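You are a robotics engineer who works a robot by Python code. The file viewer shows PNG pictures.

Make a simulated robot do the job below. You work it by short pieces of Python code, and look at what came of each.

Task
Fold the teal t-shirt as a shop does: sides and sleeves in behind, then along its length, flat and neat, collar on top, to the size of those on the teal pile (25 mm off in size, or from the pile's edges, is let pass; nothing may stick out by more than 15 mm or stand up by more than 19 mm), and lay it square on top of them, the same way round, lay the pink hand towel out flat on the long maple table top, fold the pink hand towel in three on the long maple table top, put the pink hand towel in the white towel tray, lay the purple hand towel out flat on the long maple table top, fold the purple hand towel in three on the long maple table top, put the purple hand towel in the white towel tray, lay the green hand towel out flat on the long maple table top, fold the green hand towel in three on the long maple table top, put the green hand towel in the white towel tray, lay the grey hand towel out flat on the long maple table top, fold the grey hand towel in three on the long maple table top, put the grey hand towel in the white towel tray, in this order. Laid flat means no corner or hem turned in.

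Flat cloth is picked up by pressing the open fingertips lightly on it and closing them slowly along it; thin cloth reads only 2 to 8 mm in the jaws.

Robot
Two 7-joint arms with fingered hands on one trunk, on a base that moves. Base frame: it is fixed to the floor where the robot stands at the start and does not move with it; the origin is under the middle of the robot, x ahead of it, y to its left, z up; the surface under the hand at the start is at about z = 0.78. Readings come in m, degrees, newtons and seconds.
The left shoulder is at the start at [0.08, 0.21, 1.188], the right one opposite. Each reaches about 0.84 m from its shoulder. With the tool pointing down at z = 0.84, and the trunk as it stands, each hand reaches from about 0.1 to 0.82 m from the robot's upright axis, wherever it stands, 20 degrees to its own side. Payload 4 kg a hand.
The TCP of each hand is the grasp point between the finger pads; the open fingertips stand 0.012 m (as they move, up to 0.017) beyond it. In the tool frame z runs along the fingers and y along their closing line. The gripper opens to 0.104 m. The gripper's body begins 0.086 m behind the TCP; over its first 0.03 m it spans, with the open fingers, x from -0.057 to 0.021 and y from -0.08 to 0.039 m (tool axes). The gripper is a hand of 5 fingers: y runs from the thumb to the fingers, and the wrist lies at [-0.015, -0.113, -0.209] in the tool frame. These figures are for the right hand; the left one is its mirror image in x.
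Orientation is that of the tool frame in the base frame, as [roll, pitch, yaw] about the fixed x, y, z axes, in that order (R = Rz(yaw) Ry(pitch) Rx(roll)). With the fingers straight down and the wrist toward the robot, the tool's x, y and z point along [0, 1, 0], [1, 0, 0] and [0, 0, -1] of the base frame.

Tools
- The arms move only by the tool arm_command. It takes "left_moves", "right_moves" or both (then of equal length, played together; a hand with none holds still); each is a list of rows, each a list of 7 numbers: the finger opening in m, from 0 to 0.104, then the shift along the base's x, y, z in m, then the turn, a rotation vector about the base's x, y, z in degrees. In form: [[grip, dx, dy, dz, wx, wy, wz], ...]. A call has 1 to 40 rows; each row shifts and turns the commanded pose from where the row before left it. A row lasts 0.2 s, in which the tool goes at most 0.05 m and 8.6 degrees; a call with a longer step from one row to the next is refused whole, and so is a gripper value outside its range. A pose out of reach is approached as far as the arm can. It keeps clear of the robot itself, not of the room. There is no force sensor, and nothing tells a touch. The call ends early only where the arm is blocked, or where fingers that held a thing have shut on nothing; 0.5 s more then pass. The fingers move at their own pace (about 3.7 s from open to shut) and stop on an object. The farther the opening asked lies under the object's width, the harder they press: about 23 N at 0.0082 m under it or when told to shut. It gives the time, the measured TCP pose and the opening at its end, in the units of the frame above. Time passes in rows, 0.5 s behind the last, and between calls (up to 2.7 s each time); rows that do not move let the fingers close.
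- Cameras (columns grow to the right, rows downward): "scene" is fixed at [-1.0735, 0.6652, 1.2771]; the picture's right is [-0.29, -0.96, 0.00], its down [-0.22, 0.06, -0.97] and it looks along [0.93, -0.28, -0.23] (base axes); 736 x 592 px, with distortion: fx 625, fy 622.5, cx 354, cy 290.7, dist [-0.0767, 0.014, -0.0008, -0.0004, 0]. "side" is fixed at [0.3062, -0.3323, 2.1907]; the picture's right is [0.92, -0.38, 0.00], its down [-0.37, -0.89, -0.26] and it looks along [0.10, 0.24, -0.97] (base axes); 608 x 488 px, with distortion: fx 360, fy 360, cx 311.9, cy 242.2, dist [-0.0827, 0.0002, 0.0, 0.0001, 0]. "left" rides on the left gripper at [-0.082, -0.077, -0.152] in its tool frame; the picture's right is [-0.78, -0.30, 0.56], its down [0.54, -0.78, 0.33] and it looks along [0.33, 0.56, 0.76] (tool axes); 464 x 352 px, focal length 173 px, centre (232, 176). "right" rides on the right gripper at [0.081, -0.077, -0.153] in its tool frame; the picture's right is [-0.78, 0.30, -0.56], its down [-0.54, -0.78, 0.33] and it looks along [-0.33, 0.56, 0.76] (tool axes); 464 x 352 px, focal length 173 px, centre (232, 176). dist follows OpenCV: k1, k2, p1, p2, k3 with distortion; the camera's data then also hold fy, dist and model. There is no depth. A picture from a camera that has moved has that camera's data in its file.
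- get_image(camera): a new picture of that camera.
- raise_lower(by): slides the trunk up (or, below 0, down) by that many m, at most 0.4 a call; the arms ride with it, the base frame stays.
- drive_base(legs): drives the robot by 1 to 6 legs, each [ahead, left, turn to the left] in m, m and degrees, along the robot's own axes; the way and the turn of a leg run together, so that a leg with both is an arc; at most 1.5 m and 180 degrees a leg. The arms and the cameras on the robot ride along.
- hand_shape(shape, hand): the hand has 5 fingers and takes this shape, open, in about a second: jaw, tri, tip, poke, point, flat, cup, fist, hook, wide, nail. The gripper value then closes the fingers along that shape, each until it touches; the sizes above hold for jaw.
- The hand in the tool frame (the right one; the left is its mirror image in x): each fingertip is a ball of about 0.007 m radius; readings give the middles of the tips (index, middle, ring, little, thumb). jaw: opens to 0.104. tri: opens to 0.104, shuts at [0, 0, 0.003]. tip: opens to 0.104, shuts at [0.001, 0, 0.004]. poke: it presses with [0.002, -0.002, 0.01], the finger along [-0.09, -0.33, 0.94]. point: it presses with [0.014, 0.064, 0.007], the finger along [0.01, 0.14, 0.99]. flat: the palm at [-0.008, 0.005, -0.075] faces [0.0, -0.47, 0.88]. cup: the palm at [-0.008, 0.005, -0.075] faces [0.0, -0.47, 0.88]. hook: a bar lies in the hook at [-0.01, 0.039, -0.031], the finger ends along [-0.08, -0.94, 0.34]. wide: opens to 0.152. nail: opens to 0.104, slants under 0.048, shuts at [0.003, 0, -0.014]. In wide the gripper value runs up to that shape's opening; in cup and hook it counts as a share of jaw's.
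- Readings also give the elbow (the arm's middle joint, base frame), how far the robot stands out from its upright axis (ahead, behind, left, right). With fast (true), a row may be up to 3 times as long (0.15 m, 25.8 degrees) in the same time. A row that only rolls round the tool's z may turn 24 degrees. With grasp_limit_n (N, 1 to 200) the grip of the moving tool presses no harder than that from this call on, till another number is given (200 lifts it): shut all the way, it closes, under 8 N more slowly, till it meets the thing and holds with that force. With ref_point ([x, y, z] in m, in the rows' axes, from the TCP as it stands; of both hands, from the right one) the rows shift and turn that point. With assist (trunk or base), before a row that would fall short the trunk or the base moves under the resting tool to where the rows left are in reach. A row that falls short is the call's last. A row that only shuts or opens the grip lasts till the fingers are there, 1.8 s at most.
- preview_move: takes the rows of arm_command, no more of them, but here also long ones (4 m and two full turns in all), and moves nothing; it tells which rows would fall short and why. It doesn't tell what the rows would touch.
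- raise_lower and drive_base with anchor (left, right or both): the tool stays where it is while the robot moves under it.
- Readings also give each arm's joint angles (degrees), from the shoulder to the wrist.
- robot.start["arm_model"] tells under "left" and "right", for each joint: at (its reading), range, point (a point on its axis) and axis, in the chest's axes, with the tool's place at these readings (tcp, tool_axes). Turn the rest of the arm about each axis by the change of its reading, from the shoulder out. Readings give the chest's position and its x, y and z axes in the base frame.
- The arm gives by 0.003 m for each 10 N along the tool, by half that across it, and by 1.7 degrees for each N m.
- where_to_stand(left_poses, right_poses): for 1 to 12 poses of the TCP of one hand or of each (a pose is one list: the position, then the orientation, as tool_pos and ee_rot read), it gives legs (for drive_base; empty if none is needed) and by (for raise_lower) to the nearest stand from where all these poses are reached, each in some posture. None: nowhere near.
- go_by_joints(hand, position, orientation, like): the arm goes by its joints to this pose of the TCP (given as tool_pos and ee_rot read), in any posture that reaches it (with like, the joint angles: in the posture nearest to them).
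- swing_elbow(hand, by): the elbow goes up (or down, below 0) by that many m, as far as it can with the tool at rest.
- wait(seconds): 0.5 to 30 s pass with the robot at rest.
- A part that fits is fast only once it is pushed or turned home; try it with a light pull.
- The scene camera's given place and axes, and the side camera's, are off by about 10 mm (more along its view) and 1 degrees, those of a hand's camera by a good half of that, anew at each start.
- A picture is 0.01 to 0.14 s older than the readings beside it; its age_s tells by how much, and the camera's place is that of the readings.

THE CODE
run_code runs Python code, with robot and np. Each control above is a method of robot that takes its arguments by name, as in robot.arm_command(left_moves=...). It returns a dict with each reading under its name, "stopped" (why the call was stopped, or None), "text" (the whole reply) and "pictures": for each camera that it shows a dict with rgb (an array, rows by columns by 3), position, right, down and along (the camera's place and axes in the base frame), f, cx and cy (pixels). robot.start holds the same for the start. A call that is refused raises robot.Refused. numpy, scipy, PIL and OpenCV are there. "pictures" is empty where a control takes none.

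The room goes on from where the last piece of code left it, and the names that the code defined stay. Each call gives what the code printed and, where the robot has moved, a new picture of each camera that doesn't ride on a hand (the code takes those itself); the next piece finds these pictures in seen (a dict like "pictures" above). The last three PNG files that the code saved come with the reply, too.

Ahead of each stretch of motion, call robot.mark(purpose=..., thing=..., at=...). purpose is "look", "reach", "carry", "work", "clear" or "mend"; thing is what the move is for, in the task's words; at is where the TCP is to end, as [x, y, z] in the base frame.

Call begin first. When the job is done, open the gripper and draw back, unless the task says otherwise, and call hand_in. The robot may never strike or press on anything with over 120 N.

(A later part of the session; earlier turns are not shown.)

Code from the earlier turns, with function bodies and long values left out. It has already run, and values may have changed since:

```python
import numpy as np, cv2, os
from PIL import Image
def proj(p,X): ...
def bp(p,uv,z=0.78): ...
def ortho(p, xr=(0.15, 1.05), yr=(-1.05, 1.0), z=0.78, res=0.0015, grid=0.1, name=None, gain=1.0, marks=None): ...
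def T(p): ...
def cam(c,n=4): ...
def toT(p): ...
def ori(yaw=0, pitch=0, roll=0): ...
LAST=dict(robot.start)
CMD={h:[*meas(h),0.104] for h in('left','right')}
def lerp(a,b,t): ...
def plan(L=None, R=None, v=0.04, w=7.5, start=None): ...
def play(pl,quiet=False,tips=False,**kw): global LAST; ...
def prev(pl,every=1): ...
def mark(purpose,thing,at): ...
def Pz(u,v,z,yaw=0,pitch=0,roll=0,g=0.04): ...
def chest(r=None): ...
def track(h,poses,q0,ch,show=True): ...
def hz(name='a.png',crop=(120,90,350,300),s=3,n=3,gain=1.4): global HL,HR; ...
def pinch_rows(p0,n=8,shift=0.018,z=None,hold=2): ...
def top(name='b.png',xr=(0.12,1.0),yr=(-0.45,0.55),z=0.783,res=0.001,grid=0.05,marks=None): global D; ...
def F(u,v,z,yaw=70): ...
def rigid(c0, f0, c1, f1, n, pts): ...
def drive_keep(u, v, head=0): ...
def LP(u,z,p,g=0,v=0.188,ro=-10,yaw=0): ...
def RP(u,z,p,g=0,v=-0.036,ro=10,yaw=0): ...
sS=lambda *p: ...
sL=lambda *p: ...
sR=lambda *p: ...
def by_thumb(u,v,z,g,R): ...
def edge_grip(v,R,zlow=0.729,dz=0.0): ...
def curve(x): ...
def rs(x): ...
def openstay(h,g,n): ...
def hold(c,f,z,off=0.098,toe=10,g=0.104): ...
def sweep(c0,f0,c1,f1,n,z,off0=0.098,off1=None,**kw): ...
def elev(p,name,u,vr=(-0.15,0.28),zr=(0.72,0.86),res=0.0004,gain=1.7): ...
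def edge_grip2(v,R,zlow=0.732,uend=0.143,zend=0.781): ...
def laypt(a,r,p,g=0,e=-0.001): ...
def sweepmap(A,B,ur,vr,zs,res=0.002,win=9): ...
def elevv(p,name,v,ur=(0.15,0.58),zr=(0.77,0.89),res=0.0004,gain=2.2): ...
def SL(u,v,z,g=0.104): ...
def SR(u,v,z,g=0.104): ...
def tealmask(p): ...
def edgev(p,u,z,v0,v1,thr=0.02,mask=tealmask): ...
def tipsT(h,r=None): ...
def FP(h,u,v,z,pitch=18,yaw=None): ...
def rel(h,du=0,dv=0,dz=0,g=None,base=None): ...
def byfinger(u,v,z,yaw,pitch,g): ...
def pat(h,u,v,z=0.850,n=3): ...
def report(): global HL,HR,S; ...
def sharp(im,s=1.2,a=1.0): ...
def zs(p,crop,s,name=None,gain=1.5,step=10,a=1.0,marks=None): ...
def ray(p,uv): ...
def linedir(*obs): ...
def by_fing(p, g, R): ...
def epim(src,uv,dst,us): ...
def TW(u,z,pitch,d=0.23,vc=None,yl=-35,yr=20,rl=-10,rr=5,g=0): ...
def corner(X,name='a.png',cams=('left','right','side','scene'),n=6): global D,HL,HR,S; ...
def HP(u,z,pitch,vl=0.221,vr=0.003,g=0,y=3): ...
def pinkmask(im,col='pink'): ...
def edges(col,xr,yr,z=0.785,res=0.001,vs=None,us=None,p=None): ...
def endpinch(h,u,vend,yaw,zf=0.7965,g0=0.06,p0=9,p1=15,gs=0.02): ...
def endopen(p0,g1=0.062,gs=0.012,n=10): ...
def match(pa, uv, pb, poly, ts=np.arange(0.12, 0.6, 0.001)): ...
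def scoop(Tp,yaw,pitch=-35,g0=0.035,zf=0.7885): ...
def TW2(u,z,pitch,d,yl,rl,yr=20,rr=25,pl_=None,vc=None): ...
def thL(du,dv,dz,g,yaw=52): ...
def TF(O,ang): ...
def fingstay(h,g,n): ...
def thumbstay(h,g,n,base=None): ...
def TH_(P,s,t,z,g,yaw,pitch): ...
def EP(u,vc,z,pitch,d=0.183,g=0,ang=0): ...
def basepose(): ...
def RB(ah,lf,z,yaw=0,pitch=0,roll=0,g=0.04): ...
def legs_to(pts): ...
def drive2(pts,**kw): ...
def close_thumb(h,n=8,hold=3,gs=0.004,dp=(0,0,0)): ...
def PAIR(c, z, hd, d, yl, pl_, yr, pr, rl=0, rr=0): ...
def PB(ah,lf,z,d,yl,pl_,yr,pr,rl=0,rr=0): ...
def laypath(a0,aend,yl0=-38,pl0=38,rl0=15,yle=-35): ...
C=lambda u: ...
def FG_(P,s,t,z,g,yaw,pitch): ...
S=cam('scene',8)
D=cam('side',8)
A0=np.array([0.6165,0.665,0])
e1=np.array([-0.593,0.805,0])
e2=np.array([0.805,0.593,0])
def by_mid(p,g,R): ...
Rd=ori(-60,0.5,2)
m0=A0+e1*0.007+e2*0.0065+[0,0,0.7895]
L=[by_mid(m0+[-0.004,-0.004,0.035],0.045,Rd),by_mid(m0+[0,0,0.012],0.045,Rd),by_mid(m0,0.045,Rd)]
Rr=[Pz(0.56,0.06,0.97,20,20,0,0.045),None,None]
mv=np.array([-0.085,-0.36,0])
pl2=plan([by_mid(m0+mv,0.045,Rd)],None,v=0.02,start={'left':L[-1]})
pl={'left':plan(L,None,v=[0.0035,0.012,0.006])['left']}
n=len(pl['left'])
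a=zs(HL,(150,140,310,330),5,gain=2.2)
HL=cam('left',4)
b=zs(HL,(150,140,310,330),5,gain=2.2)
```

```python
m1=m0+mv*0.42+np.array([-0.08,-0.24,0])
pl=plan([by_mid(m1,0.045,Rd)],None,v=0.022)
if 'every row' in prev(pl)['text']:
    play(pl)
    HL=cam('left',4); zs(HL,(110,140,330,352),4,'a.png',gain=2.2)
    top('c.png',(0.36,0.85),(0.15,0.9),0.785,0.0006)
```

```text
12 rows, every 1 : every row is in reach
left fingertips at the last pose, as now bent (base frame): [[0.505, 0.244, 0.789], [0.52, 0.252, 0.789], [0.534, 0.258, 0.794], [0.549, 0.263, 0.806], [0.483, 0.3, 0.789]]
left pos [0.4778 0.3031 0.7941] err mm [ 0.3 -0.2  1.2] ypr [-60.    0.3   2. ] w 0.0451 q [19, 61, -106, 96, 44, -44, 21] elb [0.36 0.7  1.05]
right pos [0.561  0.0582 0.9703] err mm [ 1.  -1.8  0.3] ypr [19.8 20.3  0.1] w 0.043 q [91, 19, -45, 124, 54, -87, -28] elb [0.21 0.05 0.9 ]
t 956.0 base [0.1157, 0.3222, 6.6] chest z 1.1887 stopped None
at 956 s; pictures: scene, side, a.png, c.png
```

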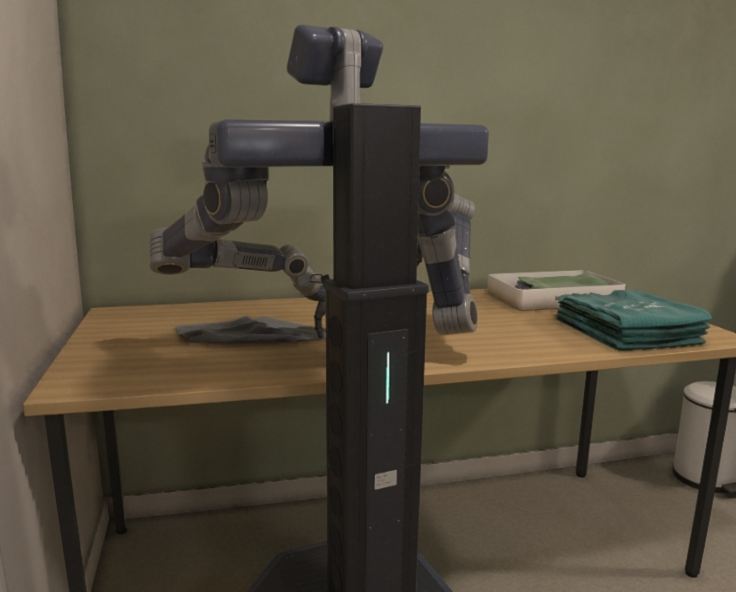

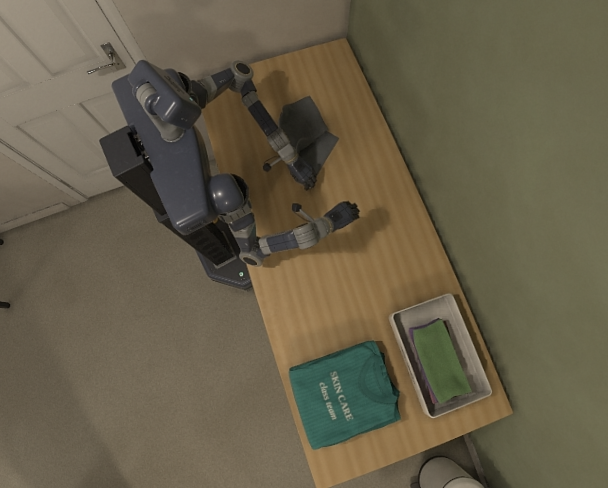

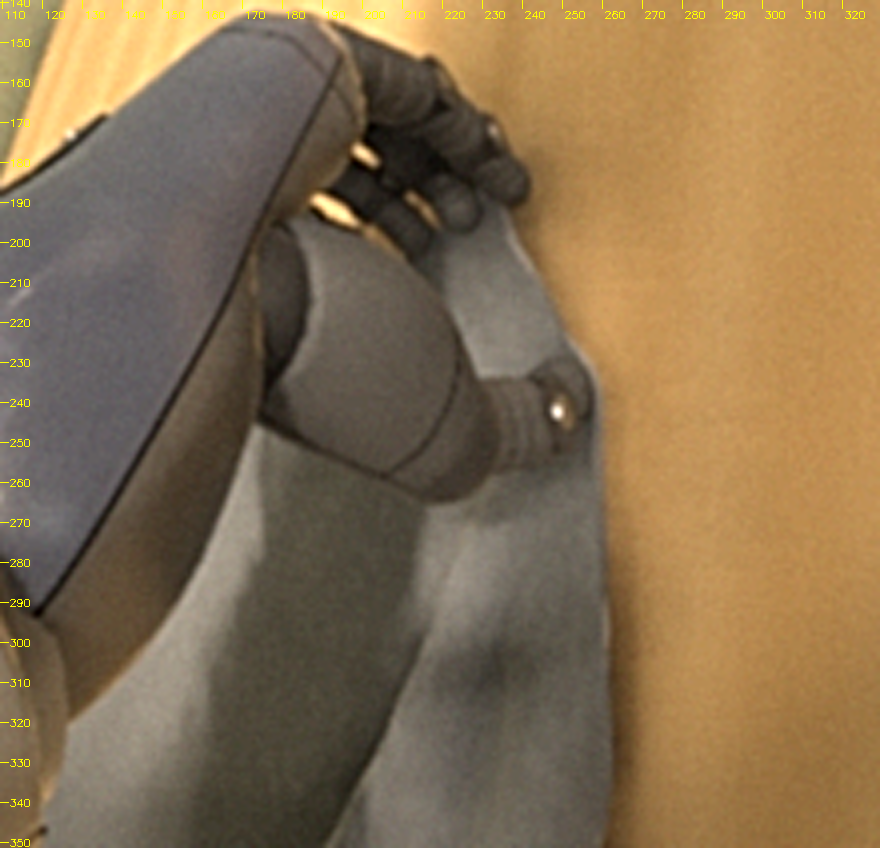

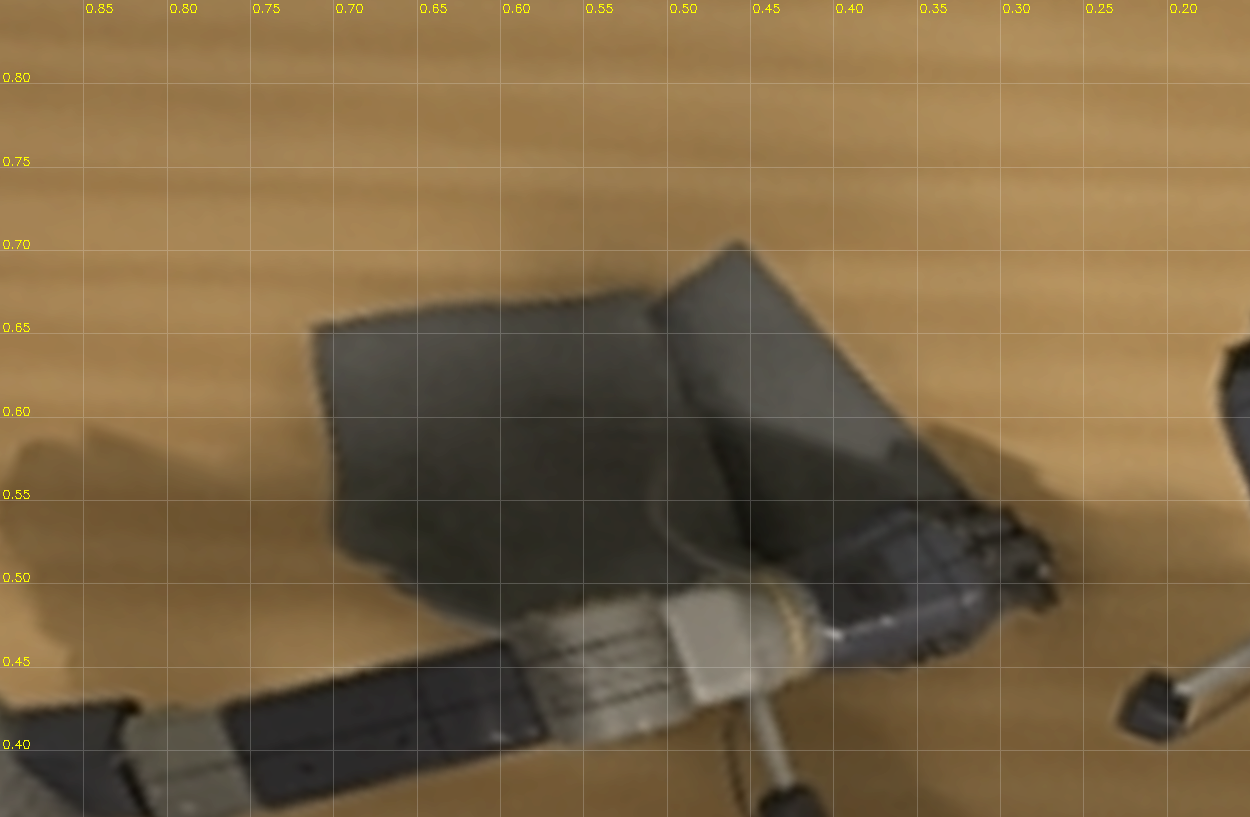

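```python
PBg,stB=TF((0.705,0.457),-49); PAg,stAg=TF((0.50,0.273),41)
GB=PBg(-0.0335,-0.02,0.7925,0,3,0.045); GA=PAg(0.037,0.02,0.7925,0,2.5,0.045)
mark('reach','grey hand towel',GA[0])
L=[rel('left',0,0,0.03),Pz(0.58,0.40,0.87,-54,3,0,0.045),PBg(-0.04,-0.022,0.86,0,3,0.045)]
Rr=[None,Pz(0.53,0.15,0.95,32,12,0,0.045),PAg(0.025,0.005,0.89,0,5,0.045)]
pl=plan(L,Rr,v=[0.015,0.035,0.03])
w,qs=track('right',pl['right'],LAST['right_joint angles'],chest(),show=True)
r=prev(pl)
```

```text
[0.56 0.06 0.97] [ 80  16 -34 124  51 -91 -30] elb [0.23 0.07 0.9 ] m 23 e 0.0
    [0.56 0.06 0.97] [ 75  15 -29 124  50 -92 -31] elb [0.23 0.07 0.89] m 23 e 0.0
    [0.55 0.08 0.97] [ 73  14 -29 126  49 -94 -31] elb [0.23 0.08 0.89] m 21 e 0.0
    [0.55 0.1  0.96] [ 71  13 -30 127  47 -95 -30] elb [0.23 0.08 0.89] m 20 e 0.0
    [0.54 0.11 0.96] [ 70  13 -32 128  46 -96 -30] elb [0.23 0.09 0.89] m 19 e 0.0
    [0.54 0.13 0.95] [ 69  12 -35 129  45 -97 -28] elb [0.23 0.09 0.89] m 18 e 0.0
    [0.53 0.15 0.95] [ 68  12 -39 130  43 -98 -27] elb [0.23 0.09 0.89] m 17 e 0.0
    [0.53 0.17 0.94] [ 66  10 -43 131  38 -96 -26] elb [0.22 0.1  0.89] m 16 e 0.0
    [0.53 0.2  0.93] [ 63   8 -46 131  34 -95 -25] elb [0.22 0.11 0.89] m 16 e 0.0
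    [0.52 0.22 0.92] [ 60   6 -49 130  29 -93 -24] elb [0.21 0.11 0.89] m 17 e 0.0
    [0.52 0.25 0.91] [ 57   5 -52 129  25 -91 -21] elb [0.21 0.11 0.89] m 18 e 0.0
    [0.52 0.27 0.9 ] [ 53   5 -55 127  22 -89 -18] elb [0.21 0.11 0.89] m 20 e 0.0
    [0.52 0.29 0.89] [ 50   6 -58 125  19 -87 -15] elb [0.22 0.11 0.89] m 22 e 0.0
13 rows, every 1 : every row is in reach
left fingertips at the last pose, as now bent (base frame): [[0.705, 0.403, 0.857], [0.719, 0.413, 0.857], [0.732, 0.422, 0.861], [0.745, 0.431, 0.873], [0.673, 0.453, 0.855]]
right fingertips at the last pose, as now bent (base frame): [[0.553, 0.281, 0.889], [0.563, 0.268, 0.889], [0.574, 0.255, 0.893], [0.584, 0.243, 0.906], [0.51, 0.241, 0.885]]
at 956 s; pictures: scene, side
```

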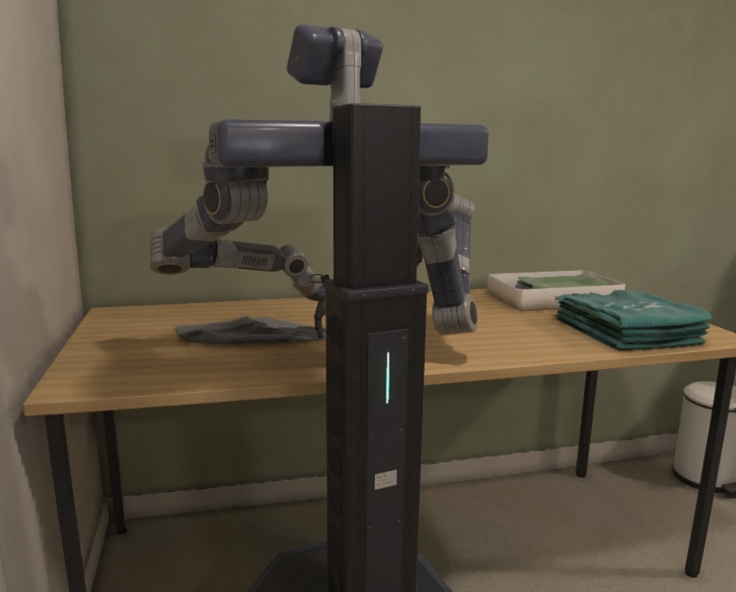

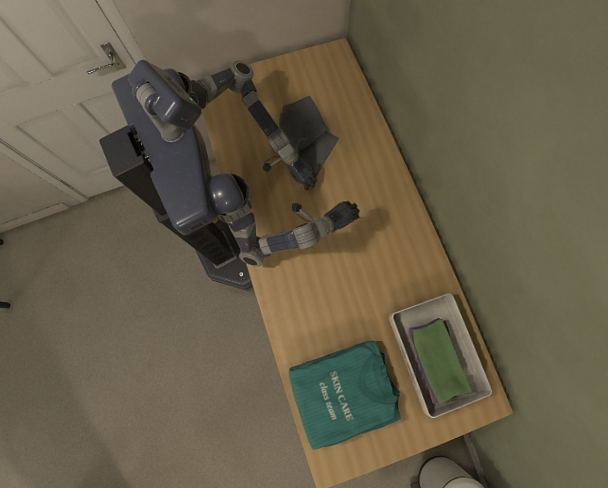

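```python
play(pl)
HL=cam('left',6);HR=cam('right',6);D=cam('side',6)
hz('a.png',crop=(120,110,380,340),s=3.4,gain=2.0)
a=ortho(toT(HL),(0.44,0.76),(0.22,0.58),z=0.783,res=0.0004,grid=0.02,gain=2.2)
b=ortho(toT(HR),(0.44,0.76),(0.22,0.58),z=0.783,res=0.0004,grid=0.02,gain=2.2)
Image.fromarray(np.hstack([a,b])).save('b.png')
```

```text
left pos [0.6643 0.4726 0.859 ] err mm [ 2.1 -0.2 -1. ] ypr [-49.1   2.8   0.1] w 0.0451 q [29, 72, -91, 69, 89, -45, -25] elb [0.35 0.75 1.1 ]
right pos [0.5162 0.2921 0.8908] err mm [ 0.6 -1.1  0.8] ypr [40.7  5.3  0. ] w 0.043 q [64, 8, -72, 126, 21, -86, -13] elb [0.22 0.1  0.89]
t 959.9 base [0.1157, 0.3222, 6.6] chest z 1.1885 stopped None
at 960 s; pictures: scene, side, a.png, b.png
```

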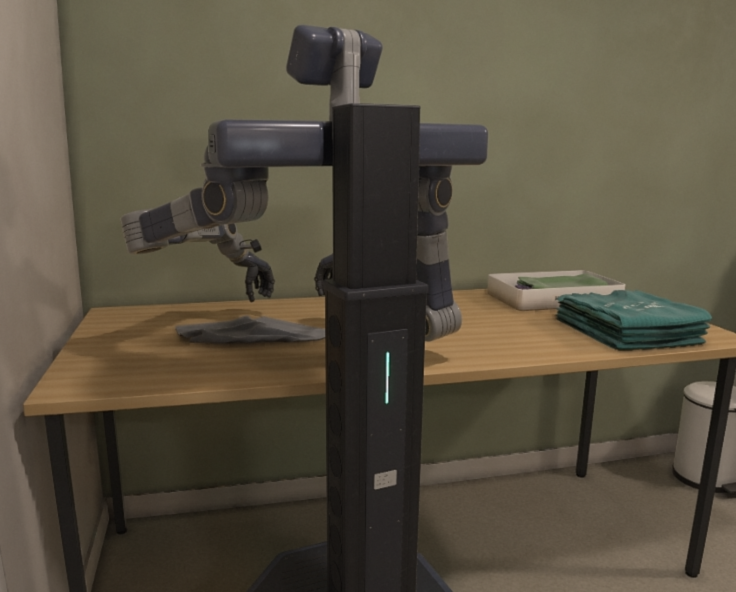

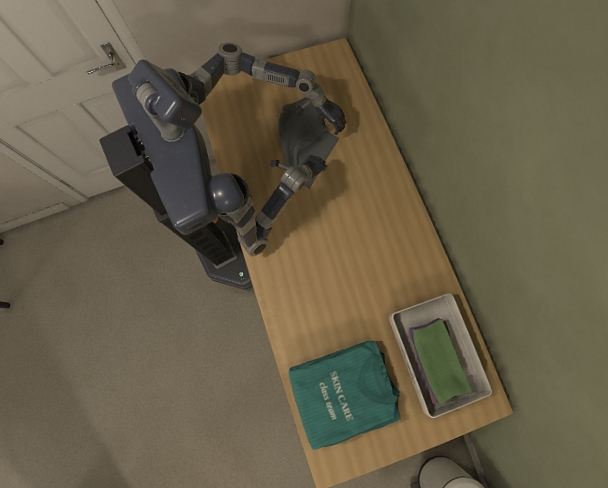

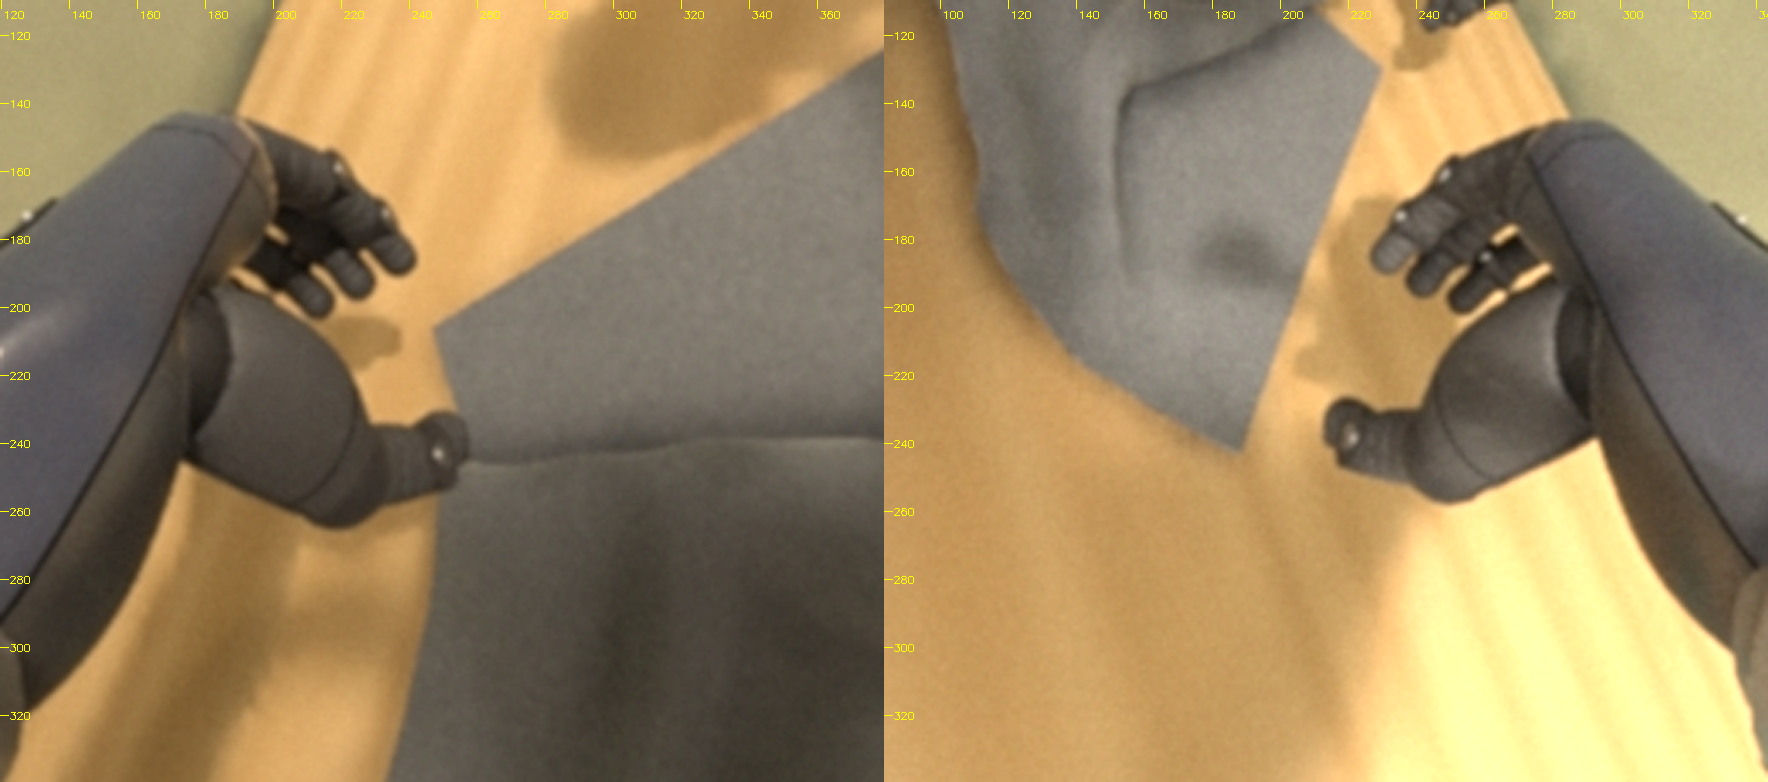

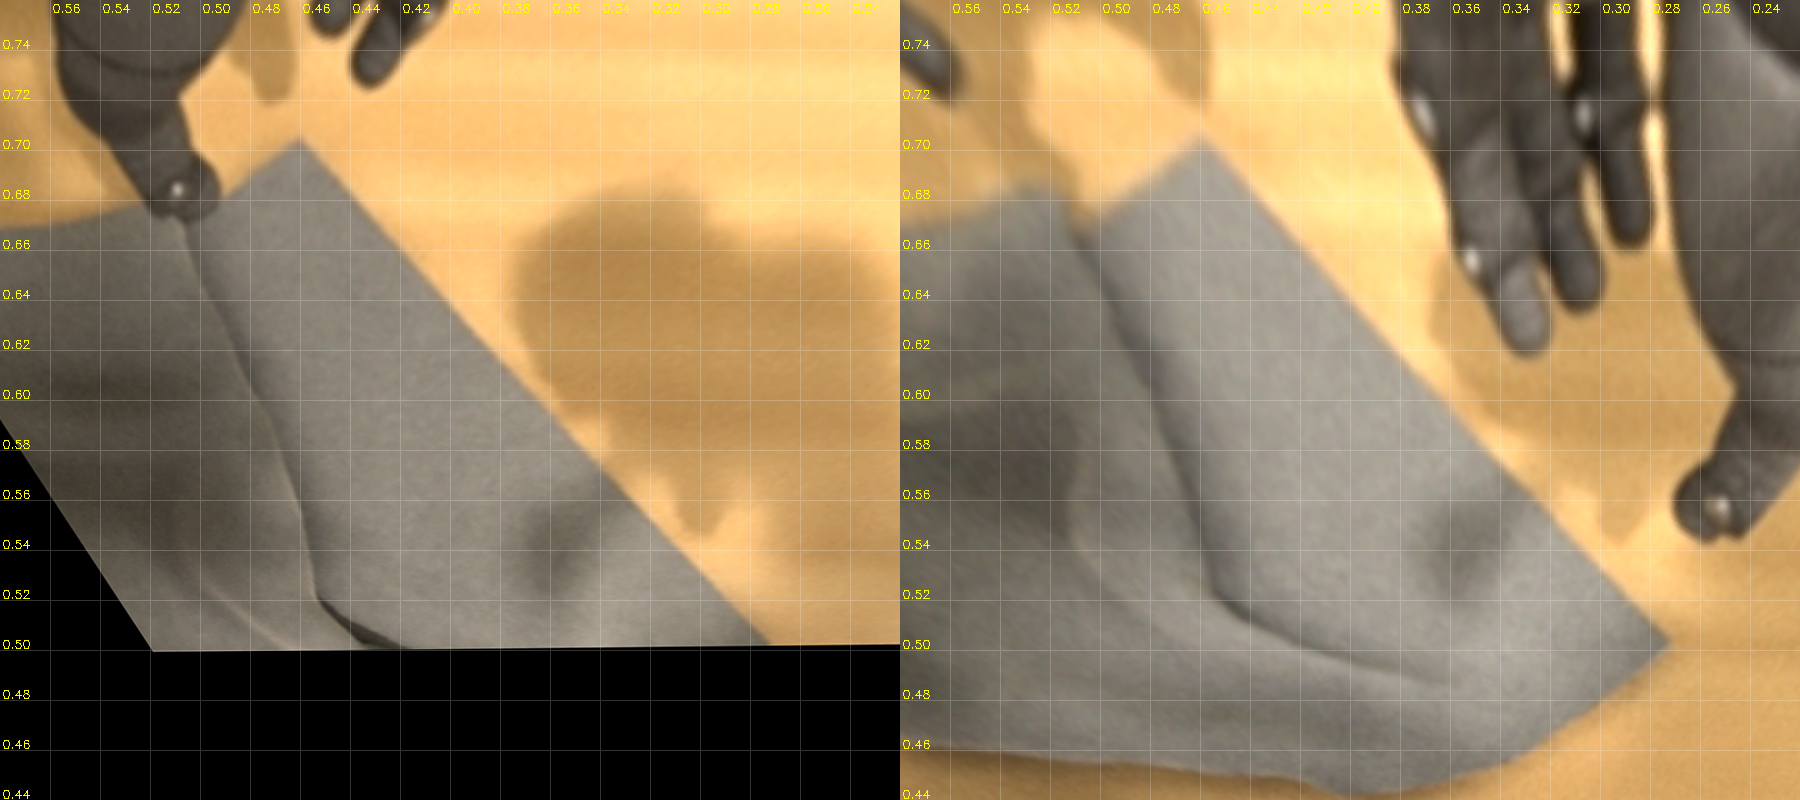

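```python
PBg,stB=TF((0.7045,0.460),-47); PAg,stAg=TF((0.503,0.272),43)
GA=PAg(0.036,0.02,0.7925,0,2.5,0.045)
mark('reach','grey hand towel',GA[0])
Rr=[PAg(0.036,0.02,0.815,0,2.5,0.045),GA]
L=[PBg(-0.025,-0.022,0.83,0,3,0.04),None]
pl=plan(L,Rr,v=[0.025,0.008])
if 'every row' in prev(pl)['text']:
    play(pl,tips=True)
    HR=cam('right',4); a=zs(HR,(150,140,300,290),6,gain=2.0)
    play({'right':pinch_rows(GA,n=9,shift=0.013,hold=3)})
    HR=cam('right',4); b=zs(HR,(150,140,300,290),6,gain=2.0)
    Image.fromarray(np.hstack([a,b])).save('a.png')
    HL=cam('left',5); ortho(toT(HL),(0.54,0.76),(0.30,0.58),z=0.783,res=0.0003,grid=0.02,gain=2.2,name='b.png')
```

```text
7 rows, every 1 : every row is in reach
left fingertips at the last pose, as now bent (base frame): [[0.714, 0.393, 0.827], [0.728, 0.403, 0.827], [0.74, 0.414, 0.831], [0.753, 0.423, 0.843], [0.681, 0.444, 0.825]]
right fingertips at the last pose, as now bent (base frame): [[0.553, 0.3, 0.79], [0.564, 0.287, 0.79], [0.575, 0.274, 0.794], [0.586, 0.264, 0.807], [0.511, 0.258, 0.789]]
left pos [0.672  0.4637 0.8297] err mm [ 0.6  0.4 -0.3] ypr [-47.1   2.8  -0.1] w 0.0409 q [26, 69, -92, 65, 87, -42, -24] elb [0.35 0.73 1.08]
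   tips [[-0.0054, 0.0271, 0.0038], [0.0106, 0.0266, 0.0043], [0.0273, 0.0286, 0.0005], [0.0426, 0.0298, -0.0124], [0.0001, -0.0263, 0.0032]] low z [0.8202 0.8197 0.8236 0.8365 0.8182]
right pos [0.5155 0.3098 0.795 ] err mm [-0.2 -1.4  2.5] ypr [43.1  2.5 -0.3] w 0.0434 q [65, -14, -64, 112, 10, -74, -38] elb [0.15 0.2  0.9 ]
   tips [[0.0055, 0.0289, 0.0035], [-0.0111, 0.0291, 0.004], [-0.028, 0.0298, 0.0002], [-0.0433, 0.0314, -0.0122], [0.0002, -0.0302, 0.0025]] low z [0.7857 0.7853 0.7892 0.8018 0.7842]
t 961.7 base [0.1157, 0.3222, 6.6] chest z 1.1889 stopped None
left pos [0.6723 0.4632 0.8293] err mm [ 0.9 -0.1 -0.7] ypr [-47.1   2.8  -0.1] w 0.0409 q [26, 69, -92, 65, 87, -42, -24] elb [0.35 0.73 1.08]
right pos [0.5258 0.3186 0.7942] err mm [ 0.6 -1.4  1.7] ypr [43.   2.8  0. ] w 0.0059 q [67, -10, -70, 110, 12, -72, -33] elb [0.17 0.18 0.89]
t 964.6 base [0.1157, 0.3222, 6.6] chest z 1.1887 stopped None
at 965 s; pictures: scene, side, a.png, b.png
```

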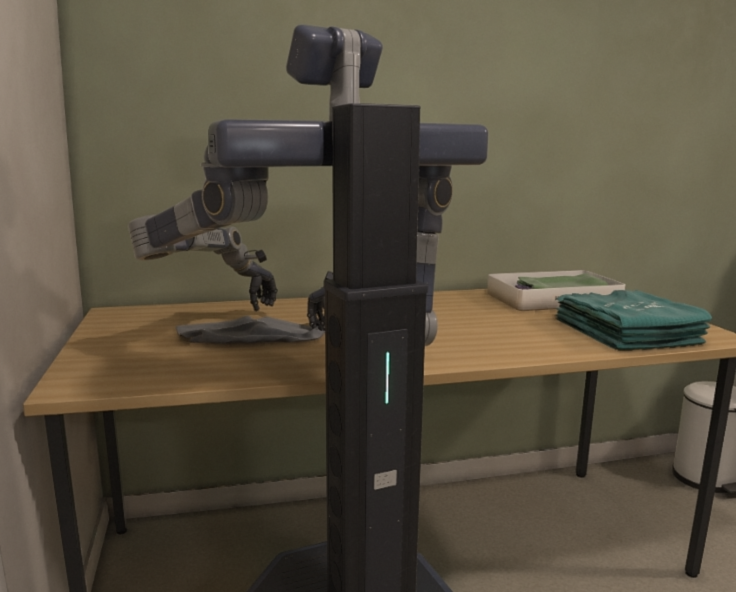

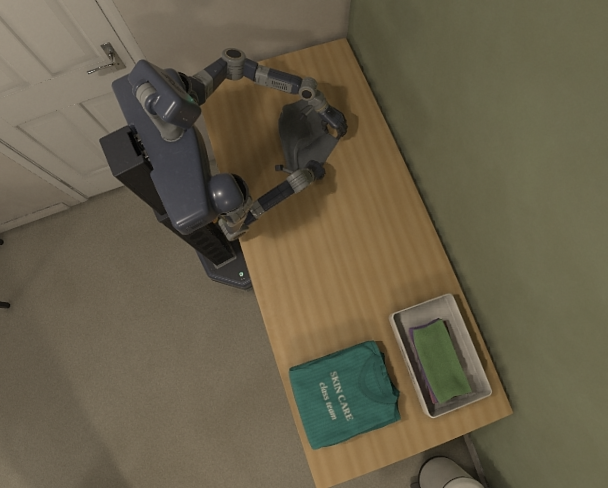

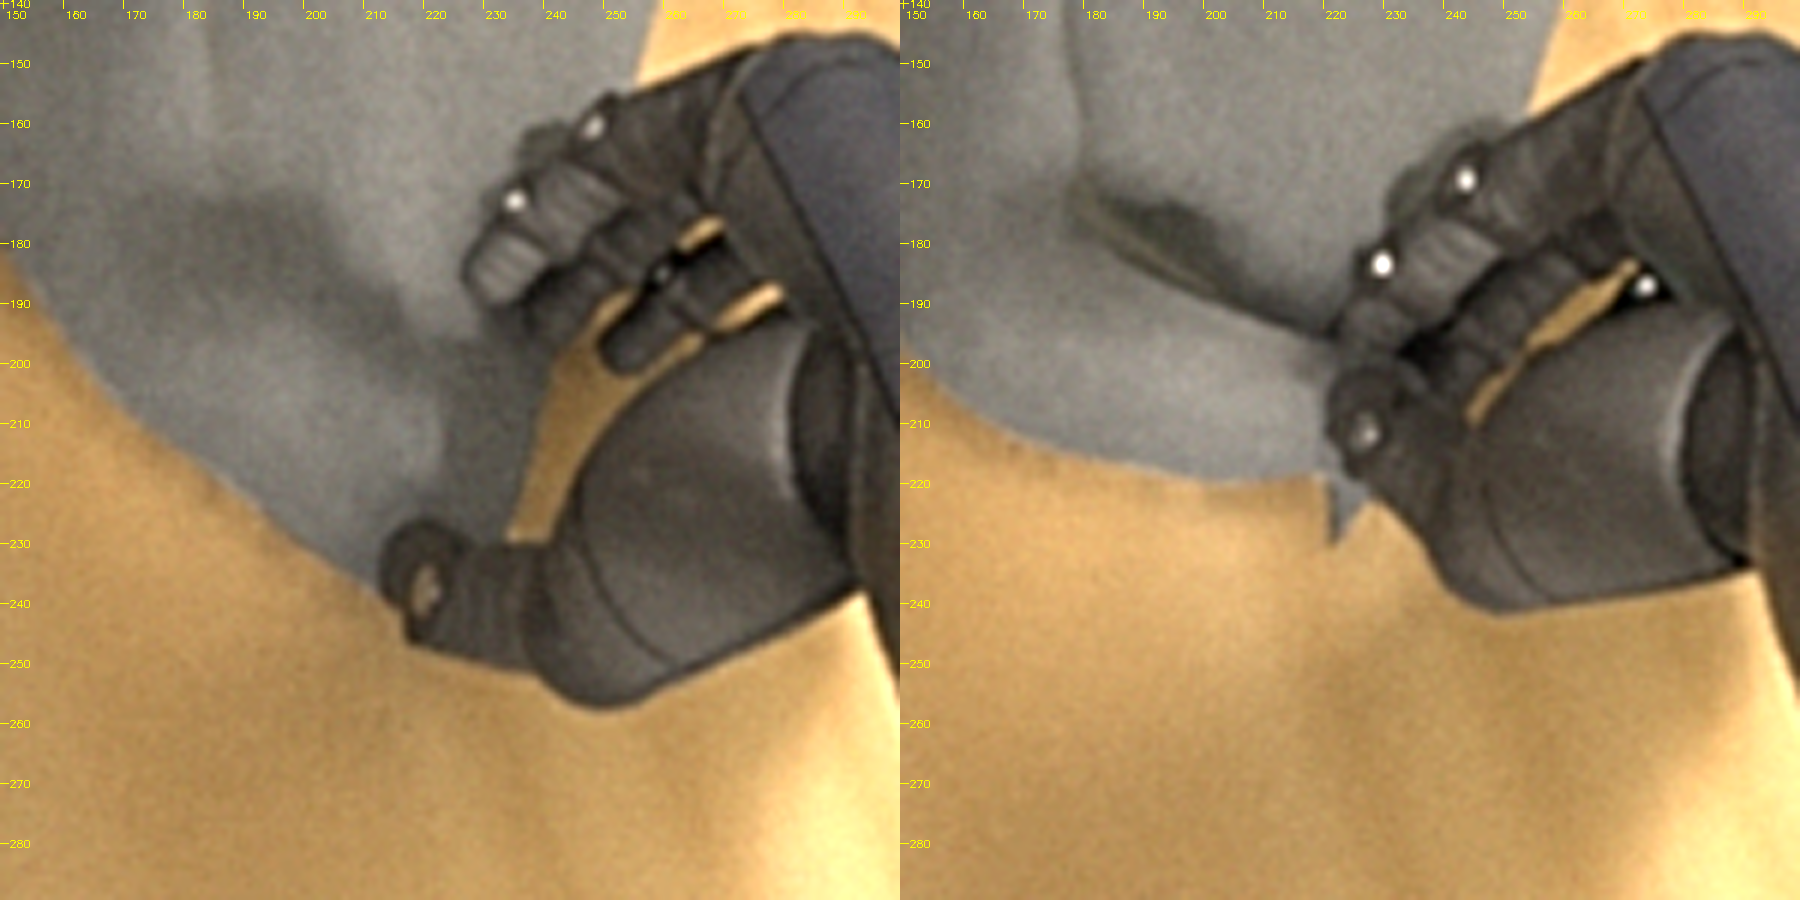

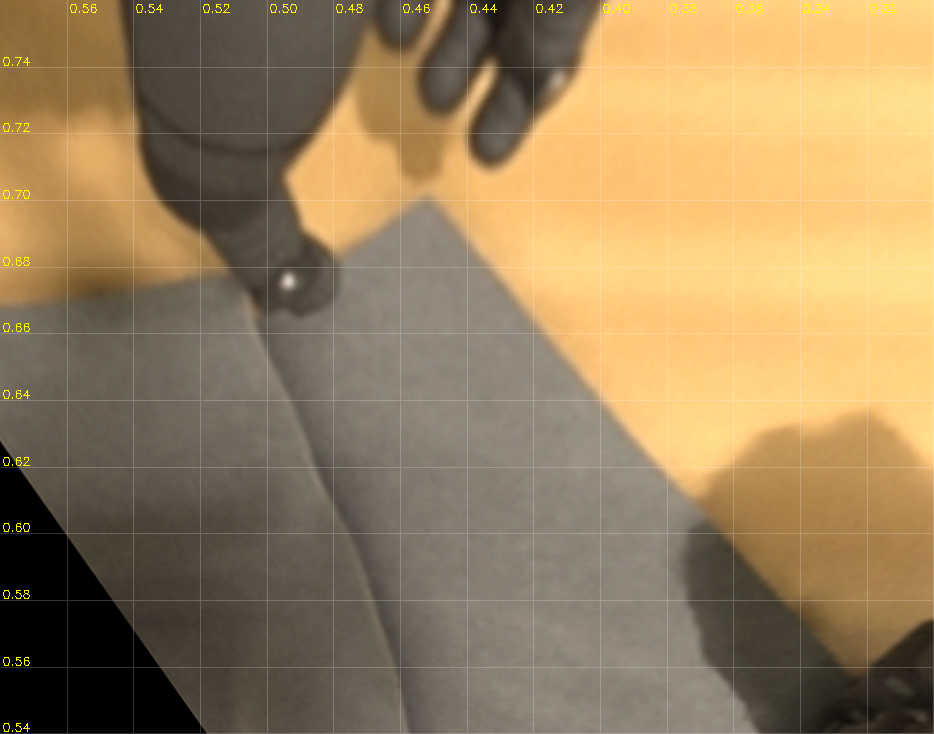

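```python
PBg,stB=TF((0.7015,0.4515),-48)
GB=PBg(-0.0325,-0.02,0.7925,0,3,0.043)
mark('reach','grey hand towel',GB[0])
play(plan([PBg(-0.026,-0.02,0.806,0,3,0.043),PBg(-0.0325,-0.02,0.799,0,3,0.043),GB],None,v=[0.014,0.01,0.007]),tips=True)
HL=cam('left',4); a=zs(HL,(165,140,315,290),6,gain=2.0)
play({'left':pinch_rows(GB,n=9,shift=-0.015,hold=3)})
HL=cam('left',4); b=zs(HL,(165,140,315,290),6,gain=2.0)
Image.fromarray(np.hstack([a,b])).save('a.png')
```

```text
left pos [0.6665 0.4624 0.7948] err mm [1.6 0.1 2.3] ypr [-47.8   3.   -0.1] w 0.0434 q [26, 65, -94, 62, 88, -39, -28] elb [0.35 0.73 1.06]
   tips [[-0.0064, 0.0285, 0.0039], [0.0104, 0.0281, 0.004], [0.0262, 0.0291, 0.0001], [0.0423, 0.0313, -0.0117], [-0.0002, -0.0289, 0.0034]] low z [0.7854 0.7853 0.7892 0.801  0.7829]
right pos [0.5249 0.3191 0.7948] err mm [-0.3 -1.   2.3] ypr [43.   2.9  0. ] w 0.0028 q [67, -10, -70, 110, 12, -72, -33] elb [0.17 0.18 0.9 ]
   tips [[0.0072, 0.0117, 0.0051], [-0.0105, 0.006, 0.0029], [-0.0277, 0.003, 0.0006], [-0.0424, 0.0053, -0.0117], [0.0033, -0.0015, 0.0002]] low z [0.7833 0.7852 0.7874 0.7998 0.7875]
t 965.9 base [0.1157, 0.3222, 6.6] chest z 1.1894 stopped None
left pos [0.6567 0.4736 0.7932] err mm [1.9 0.2 0.7] ypr [-47.8   3.1  -0.1] w 0.0032 q [29, 65, -94, 65, 87, -39, -29] elb [0.34 0.74 1.06]
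right pos [0.5251 0.3193 0.7949] err mm [-0.1 -0.8  2.4] ypr [43.   2.8  0. ] w 0.0018 q [67, -10, -70, 110, 12, -72, -33] elb [0.17 0.18 0.9 ]
t 968.6 base [0.1157, 0.3222, 6.6] chest z 1.1893 stopped None
at 969 s; pictures: scene, side, a.png
```

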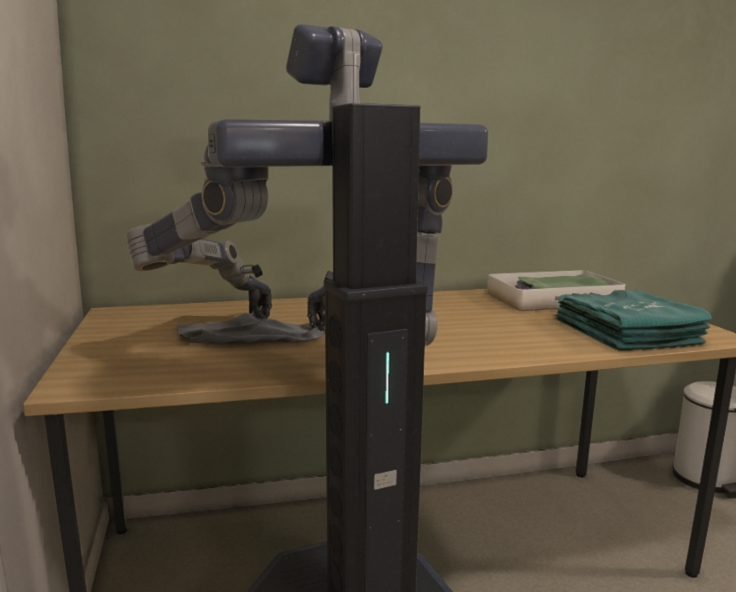

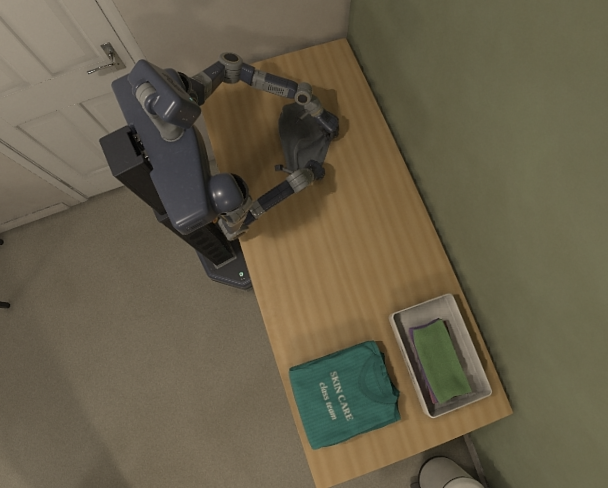

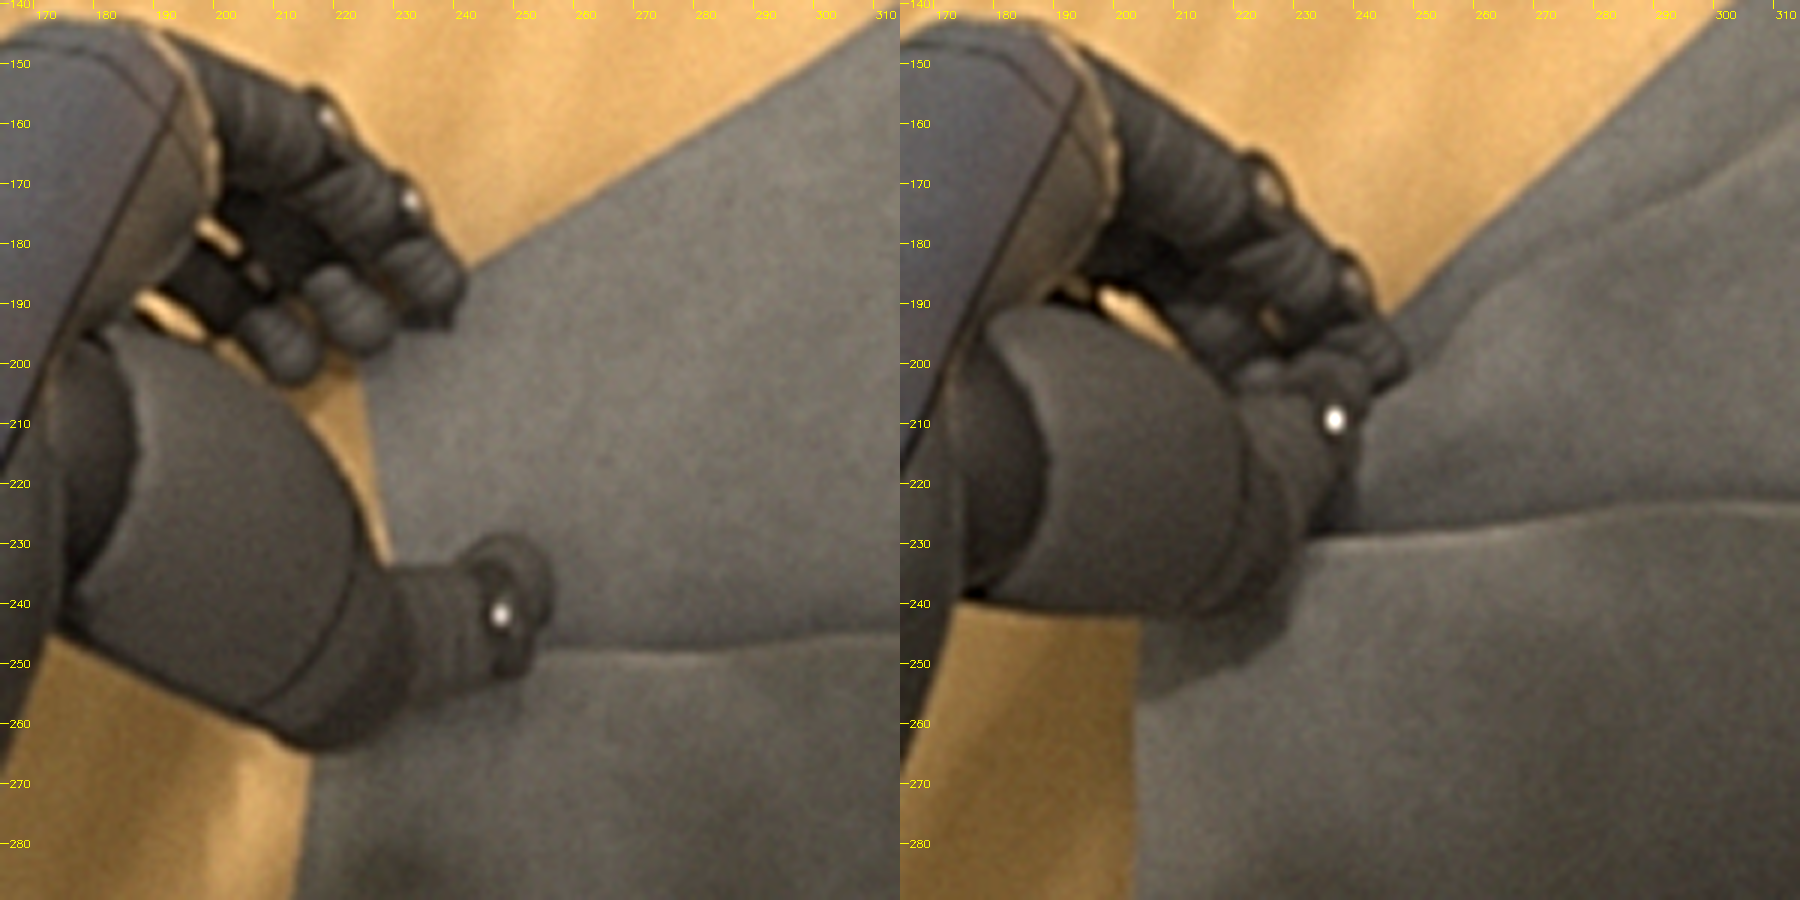

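```python
mark('carry','grey hand towel',(0.55,0.41,1.21))
play(plan([rel('left',0,0,0.05)],[rel('right',0,0,0.05)],v=0.012),tips=True)
hz('a.png',crop=(150,130,340,310),s=4.5,gain=2.0)
W=[PAIR((0.585,0.40),0.93,-25,0.203,-10,10,78,10),PAIR((0.57,0.405),1.06,-5,0.203,-25,28,70,28),PB(0.44,0,1.215,0.203,-48,50,64,50)]
pl=plan([w[0] for w in W],[w[1] for w in W],v=0.03,w=6)
for h in pl:
    w,qs=track(h,pl[h],LAST[h+'_joint angles'],chest(),show=True); print(h,round(w))
r=prev(pl)
```

```text
STOPPED stopped in row 4 (left hand): the held thing left the tool; the commanded pose is now the measured one
clock: 969.9
left_tool_pos: [0.6858, 0.4312, 0.8247]
left_ee_rot: [177.0, 0.1, 38.5]
left_gripper_width: 0.0
left_shape: jaw
left_fingertips: [[-0.0062, 0.0051, 0.0049], [0.0114, 0.0015, 0.005], [0.0276, 0.0011, -0.0003], [0.0428, 0.0031, -0.0122], [0.0007, 0.0012, 0.0027]]
left_joint angles: [29.8, 68.7, -94.1, 68.9, 87.3, -41.1, -24.8]
left_elbow: [0.387, 0.723, 1.081]
right_tool_pos: [0.545, 0.2853, 0.8265]
right_ee_rot: [177.4, 0.0, 129.4]
right_gripper_width: 0.0014
right_shape: jaw
right_fingertips: [[0.0072, 0.0117, 0.0051], [-0.0105, 0.006, 0.0029], [-0.0278, 0.0022, 0.0011], [-0.0433,
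left pos [0.6572 0.4736 0.8247] err mm [  2.4   0.2 -17.8] ypr [-47.9   3.   -0.1] w 0.0 q [30, 69, -94, 69, 87, -41, -25] elb [0.34 0.75 1.08]
   tips [[-0.0062, 0.0051, 0.0049], [0.0114, 0.0015, 0.005], [0.0276, 0.0011, -0.0003], [0.0428, 0.0031, -0.0122], [0.0007, 0.0012, 0.0027]] low z [0.8131 0.8128 0.818  0.83   0.8151]
right pos [0.5259 0.3191 0.8265] err mm [  0.7  -0.9 -16. ] ypr [43.   2.6  0. ] w 0.0014 q [70, 2, -82, 114, 16, -77, -19] elb [0.2  0.12 0.89]
   tips [[0.0072, 0.0117, 0.0051], [-0.0105, 0.006, 0.0029], [-0.0278, 0.0022, 0.0011], [-0.0433, 0.0042, -0.0122], [0.004, -0.0019, 0.0003]] low z [0.8149 0.8169 0.8185 0.8319 0.8191]
t 969.9 base [0.1157, 0.3222, 6.6] chest z 1.1881 stopped stopped in row 4 (left hand): the held thing left the tool; the commanded pose is now the measured one
    [0.65 0.48 0.85] [ 34  69 -92  75  81 -43 -18] elb [0.33 0.76 1.08] m 55 e 0.0
    [0.64 0.48 0.88] [ 37  69 -90  82  76 -44 -10] elb [0.31 0.77 1.08] m 55 e 0.0
    [0.64 0.49 0.9 ] [ 41  69 -87  88  71 -46  -3] elb [0.3  0.78 1.08] m 55 e 0.0
    [0.63 0.49 0.93] [ 43  69 -85  93  67 -49   3] elb [0.29 0.79 1.08] m 54 e 0.0
    [0.62 0.49 0.96] [ 47  68 -83  98  65 -50   5] elb [0.27 0.79 1.07] m 49 e 0.0
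    [0.61 0.5  0.98] [ 50  67 -80 103  63 -50   7] elb [0.26 0.8  1.07] m 44 e 0.0
    [0.6  0.5  1.01] [ 53  66 -78 108  62 -51   9] elb [0.25 0.8  1.07] m 39 e 0.0
    [0.59 0.5  1.03] [ 56  66 -75 112  62 -51  10] elb [0.23 0.81 1.06] m 35 e 0.0
    [0.58 0.51 1.06] [ 58  65 -72 116  62 -51  12] elb [0.22 0.81 1.06] m 31 e 0.0
    [0.57 0.51 1.09] [ 60  65 -69 119  65 -51  10] elb [0.21 0.81 1.06] m 28 e 0.0
    [0.56 0.51 1.11] [ 62  64 -66 121  69 -51   8] elb [0.2  0.81 1.05] m 26 e 0.0
    [0.54 0.51 1.14] [ 63  64 -62 123  73 -51   6] elb [0.2  0.81 1.05] m 24 e 0.0
    [0.53 0.51 1.16] [ 64  63 -58 124  77 -51   4] elb [0.19 0.81 1.04] m 23 e 0.0
    [0.52 0.51 1.19] [ 64  62 -53 125  81 -51   3] elb [0.19 0.8  1.04] m 22 e 0.0
    [0.51 0.51 1.22] [ 64  62 -48 126  85 -52   1] elb [0.2  0.8  1.04] m 21 e 0.0
left 21
    [0.53 0.32 0.85] [ 65  14 -81 116  24 -77 -11] elb [0.24 0.07 0.9 ] m 31 e 0.0
    [0.53 0.31 0.88] [ 61  20 -76 118  31 -78 -10] elb [0.26 0.05 0.9 ] m 29 e 0.0
    [0.54 0.31 0.9 ] [ 59  26 -73 119  38 -79  -9] elb [0.28 0.03 0.92] m 28 e 0.0
    [0.54 0.31 0.93] [ 58  32 -71 120  45 -79  -8] elb [0.3  0.01 0.93] m 27 e 0.0
    [0.55 0.31 0.96] [ 59  37 -69 121  52 -76  -8] elb [ 0.31 -0.01  0.94] m 26 e 0.0
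    [0.55 0.31 0.98] [ 60  41 -67 121  60 -74 -10] elb [ 0.32 -0.02  0.95] m 26 e 0.0
    [0.55 0.31 1.01] [ 60  44 -64 120  67 -72 -12] elb [ 0.33 -0.03  0.97] m 27 e 0.0
    [0.56 0.3  1.03] [ 60  47 -61 119  73 -71 -14] elb [ 0.34 -0.04  0.98] m 28 e 0.0
    [0.56 0.3  1.06] [ 60  50 -58 117  80 -69 -17] elb [ 0.34 -0.04  0.99] m 30 e 0.0
    [0.56 0.3  1.09] [ 60  51 -55 117  85 -68 -18] elb [ 0.35 -0.05  0.99] m 30 e 0.0
    [0.56 0.3  1.11] [ 59  53 -51 117  89 -68 -19] elb [ 0.35 -0.05  1.  ] m 30 e 0.0
    [0.55 0.31 1.14] [ 58  54 -48 116  93 -67 -20] elb [ 0.36 -0.05  1.  ] m 31 e 0.0
    [0.55 0.31 1.16] [ 57  55 -44 115  97 -66 -20] elb [ 0.37 -0.05  1.  ] m 32 e 0.0
    [0.55 0.31 1.19] [ 55  56 -41 114 100 -66 -21] elb [ 0.37 -0.04  1.01] m 33 e 0.0
    [0.55 0.31 1.22] [ 53  57 -37 113 103 -66 -21] elb [ 0.38 -0.04  1.01] m 34 e 0.0
right 26
15 rows, every 1 : every row is in reach
left fingertips at the last pose, as now bent (base frame): [[0.542, 0.463, 1.216], [0.551, 0.479, 1.215], [0.56, 0.492, 1.217], [0.565, 0.509, 1.227], [0.542, 0.472, 1.213]]
right fingertips at the last pose, as now bent (base frame): [[0.56, 0.285, 1.221], [0.576, 0.274, 1.217], [0.591, 0.264, 1.216], [0.602, 0.251, 1.226], [0.56, 0.272, 1.213]]
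at 970 s; pictures: scene, side, a.png
```

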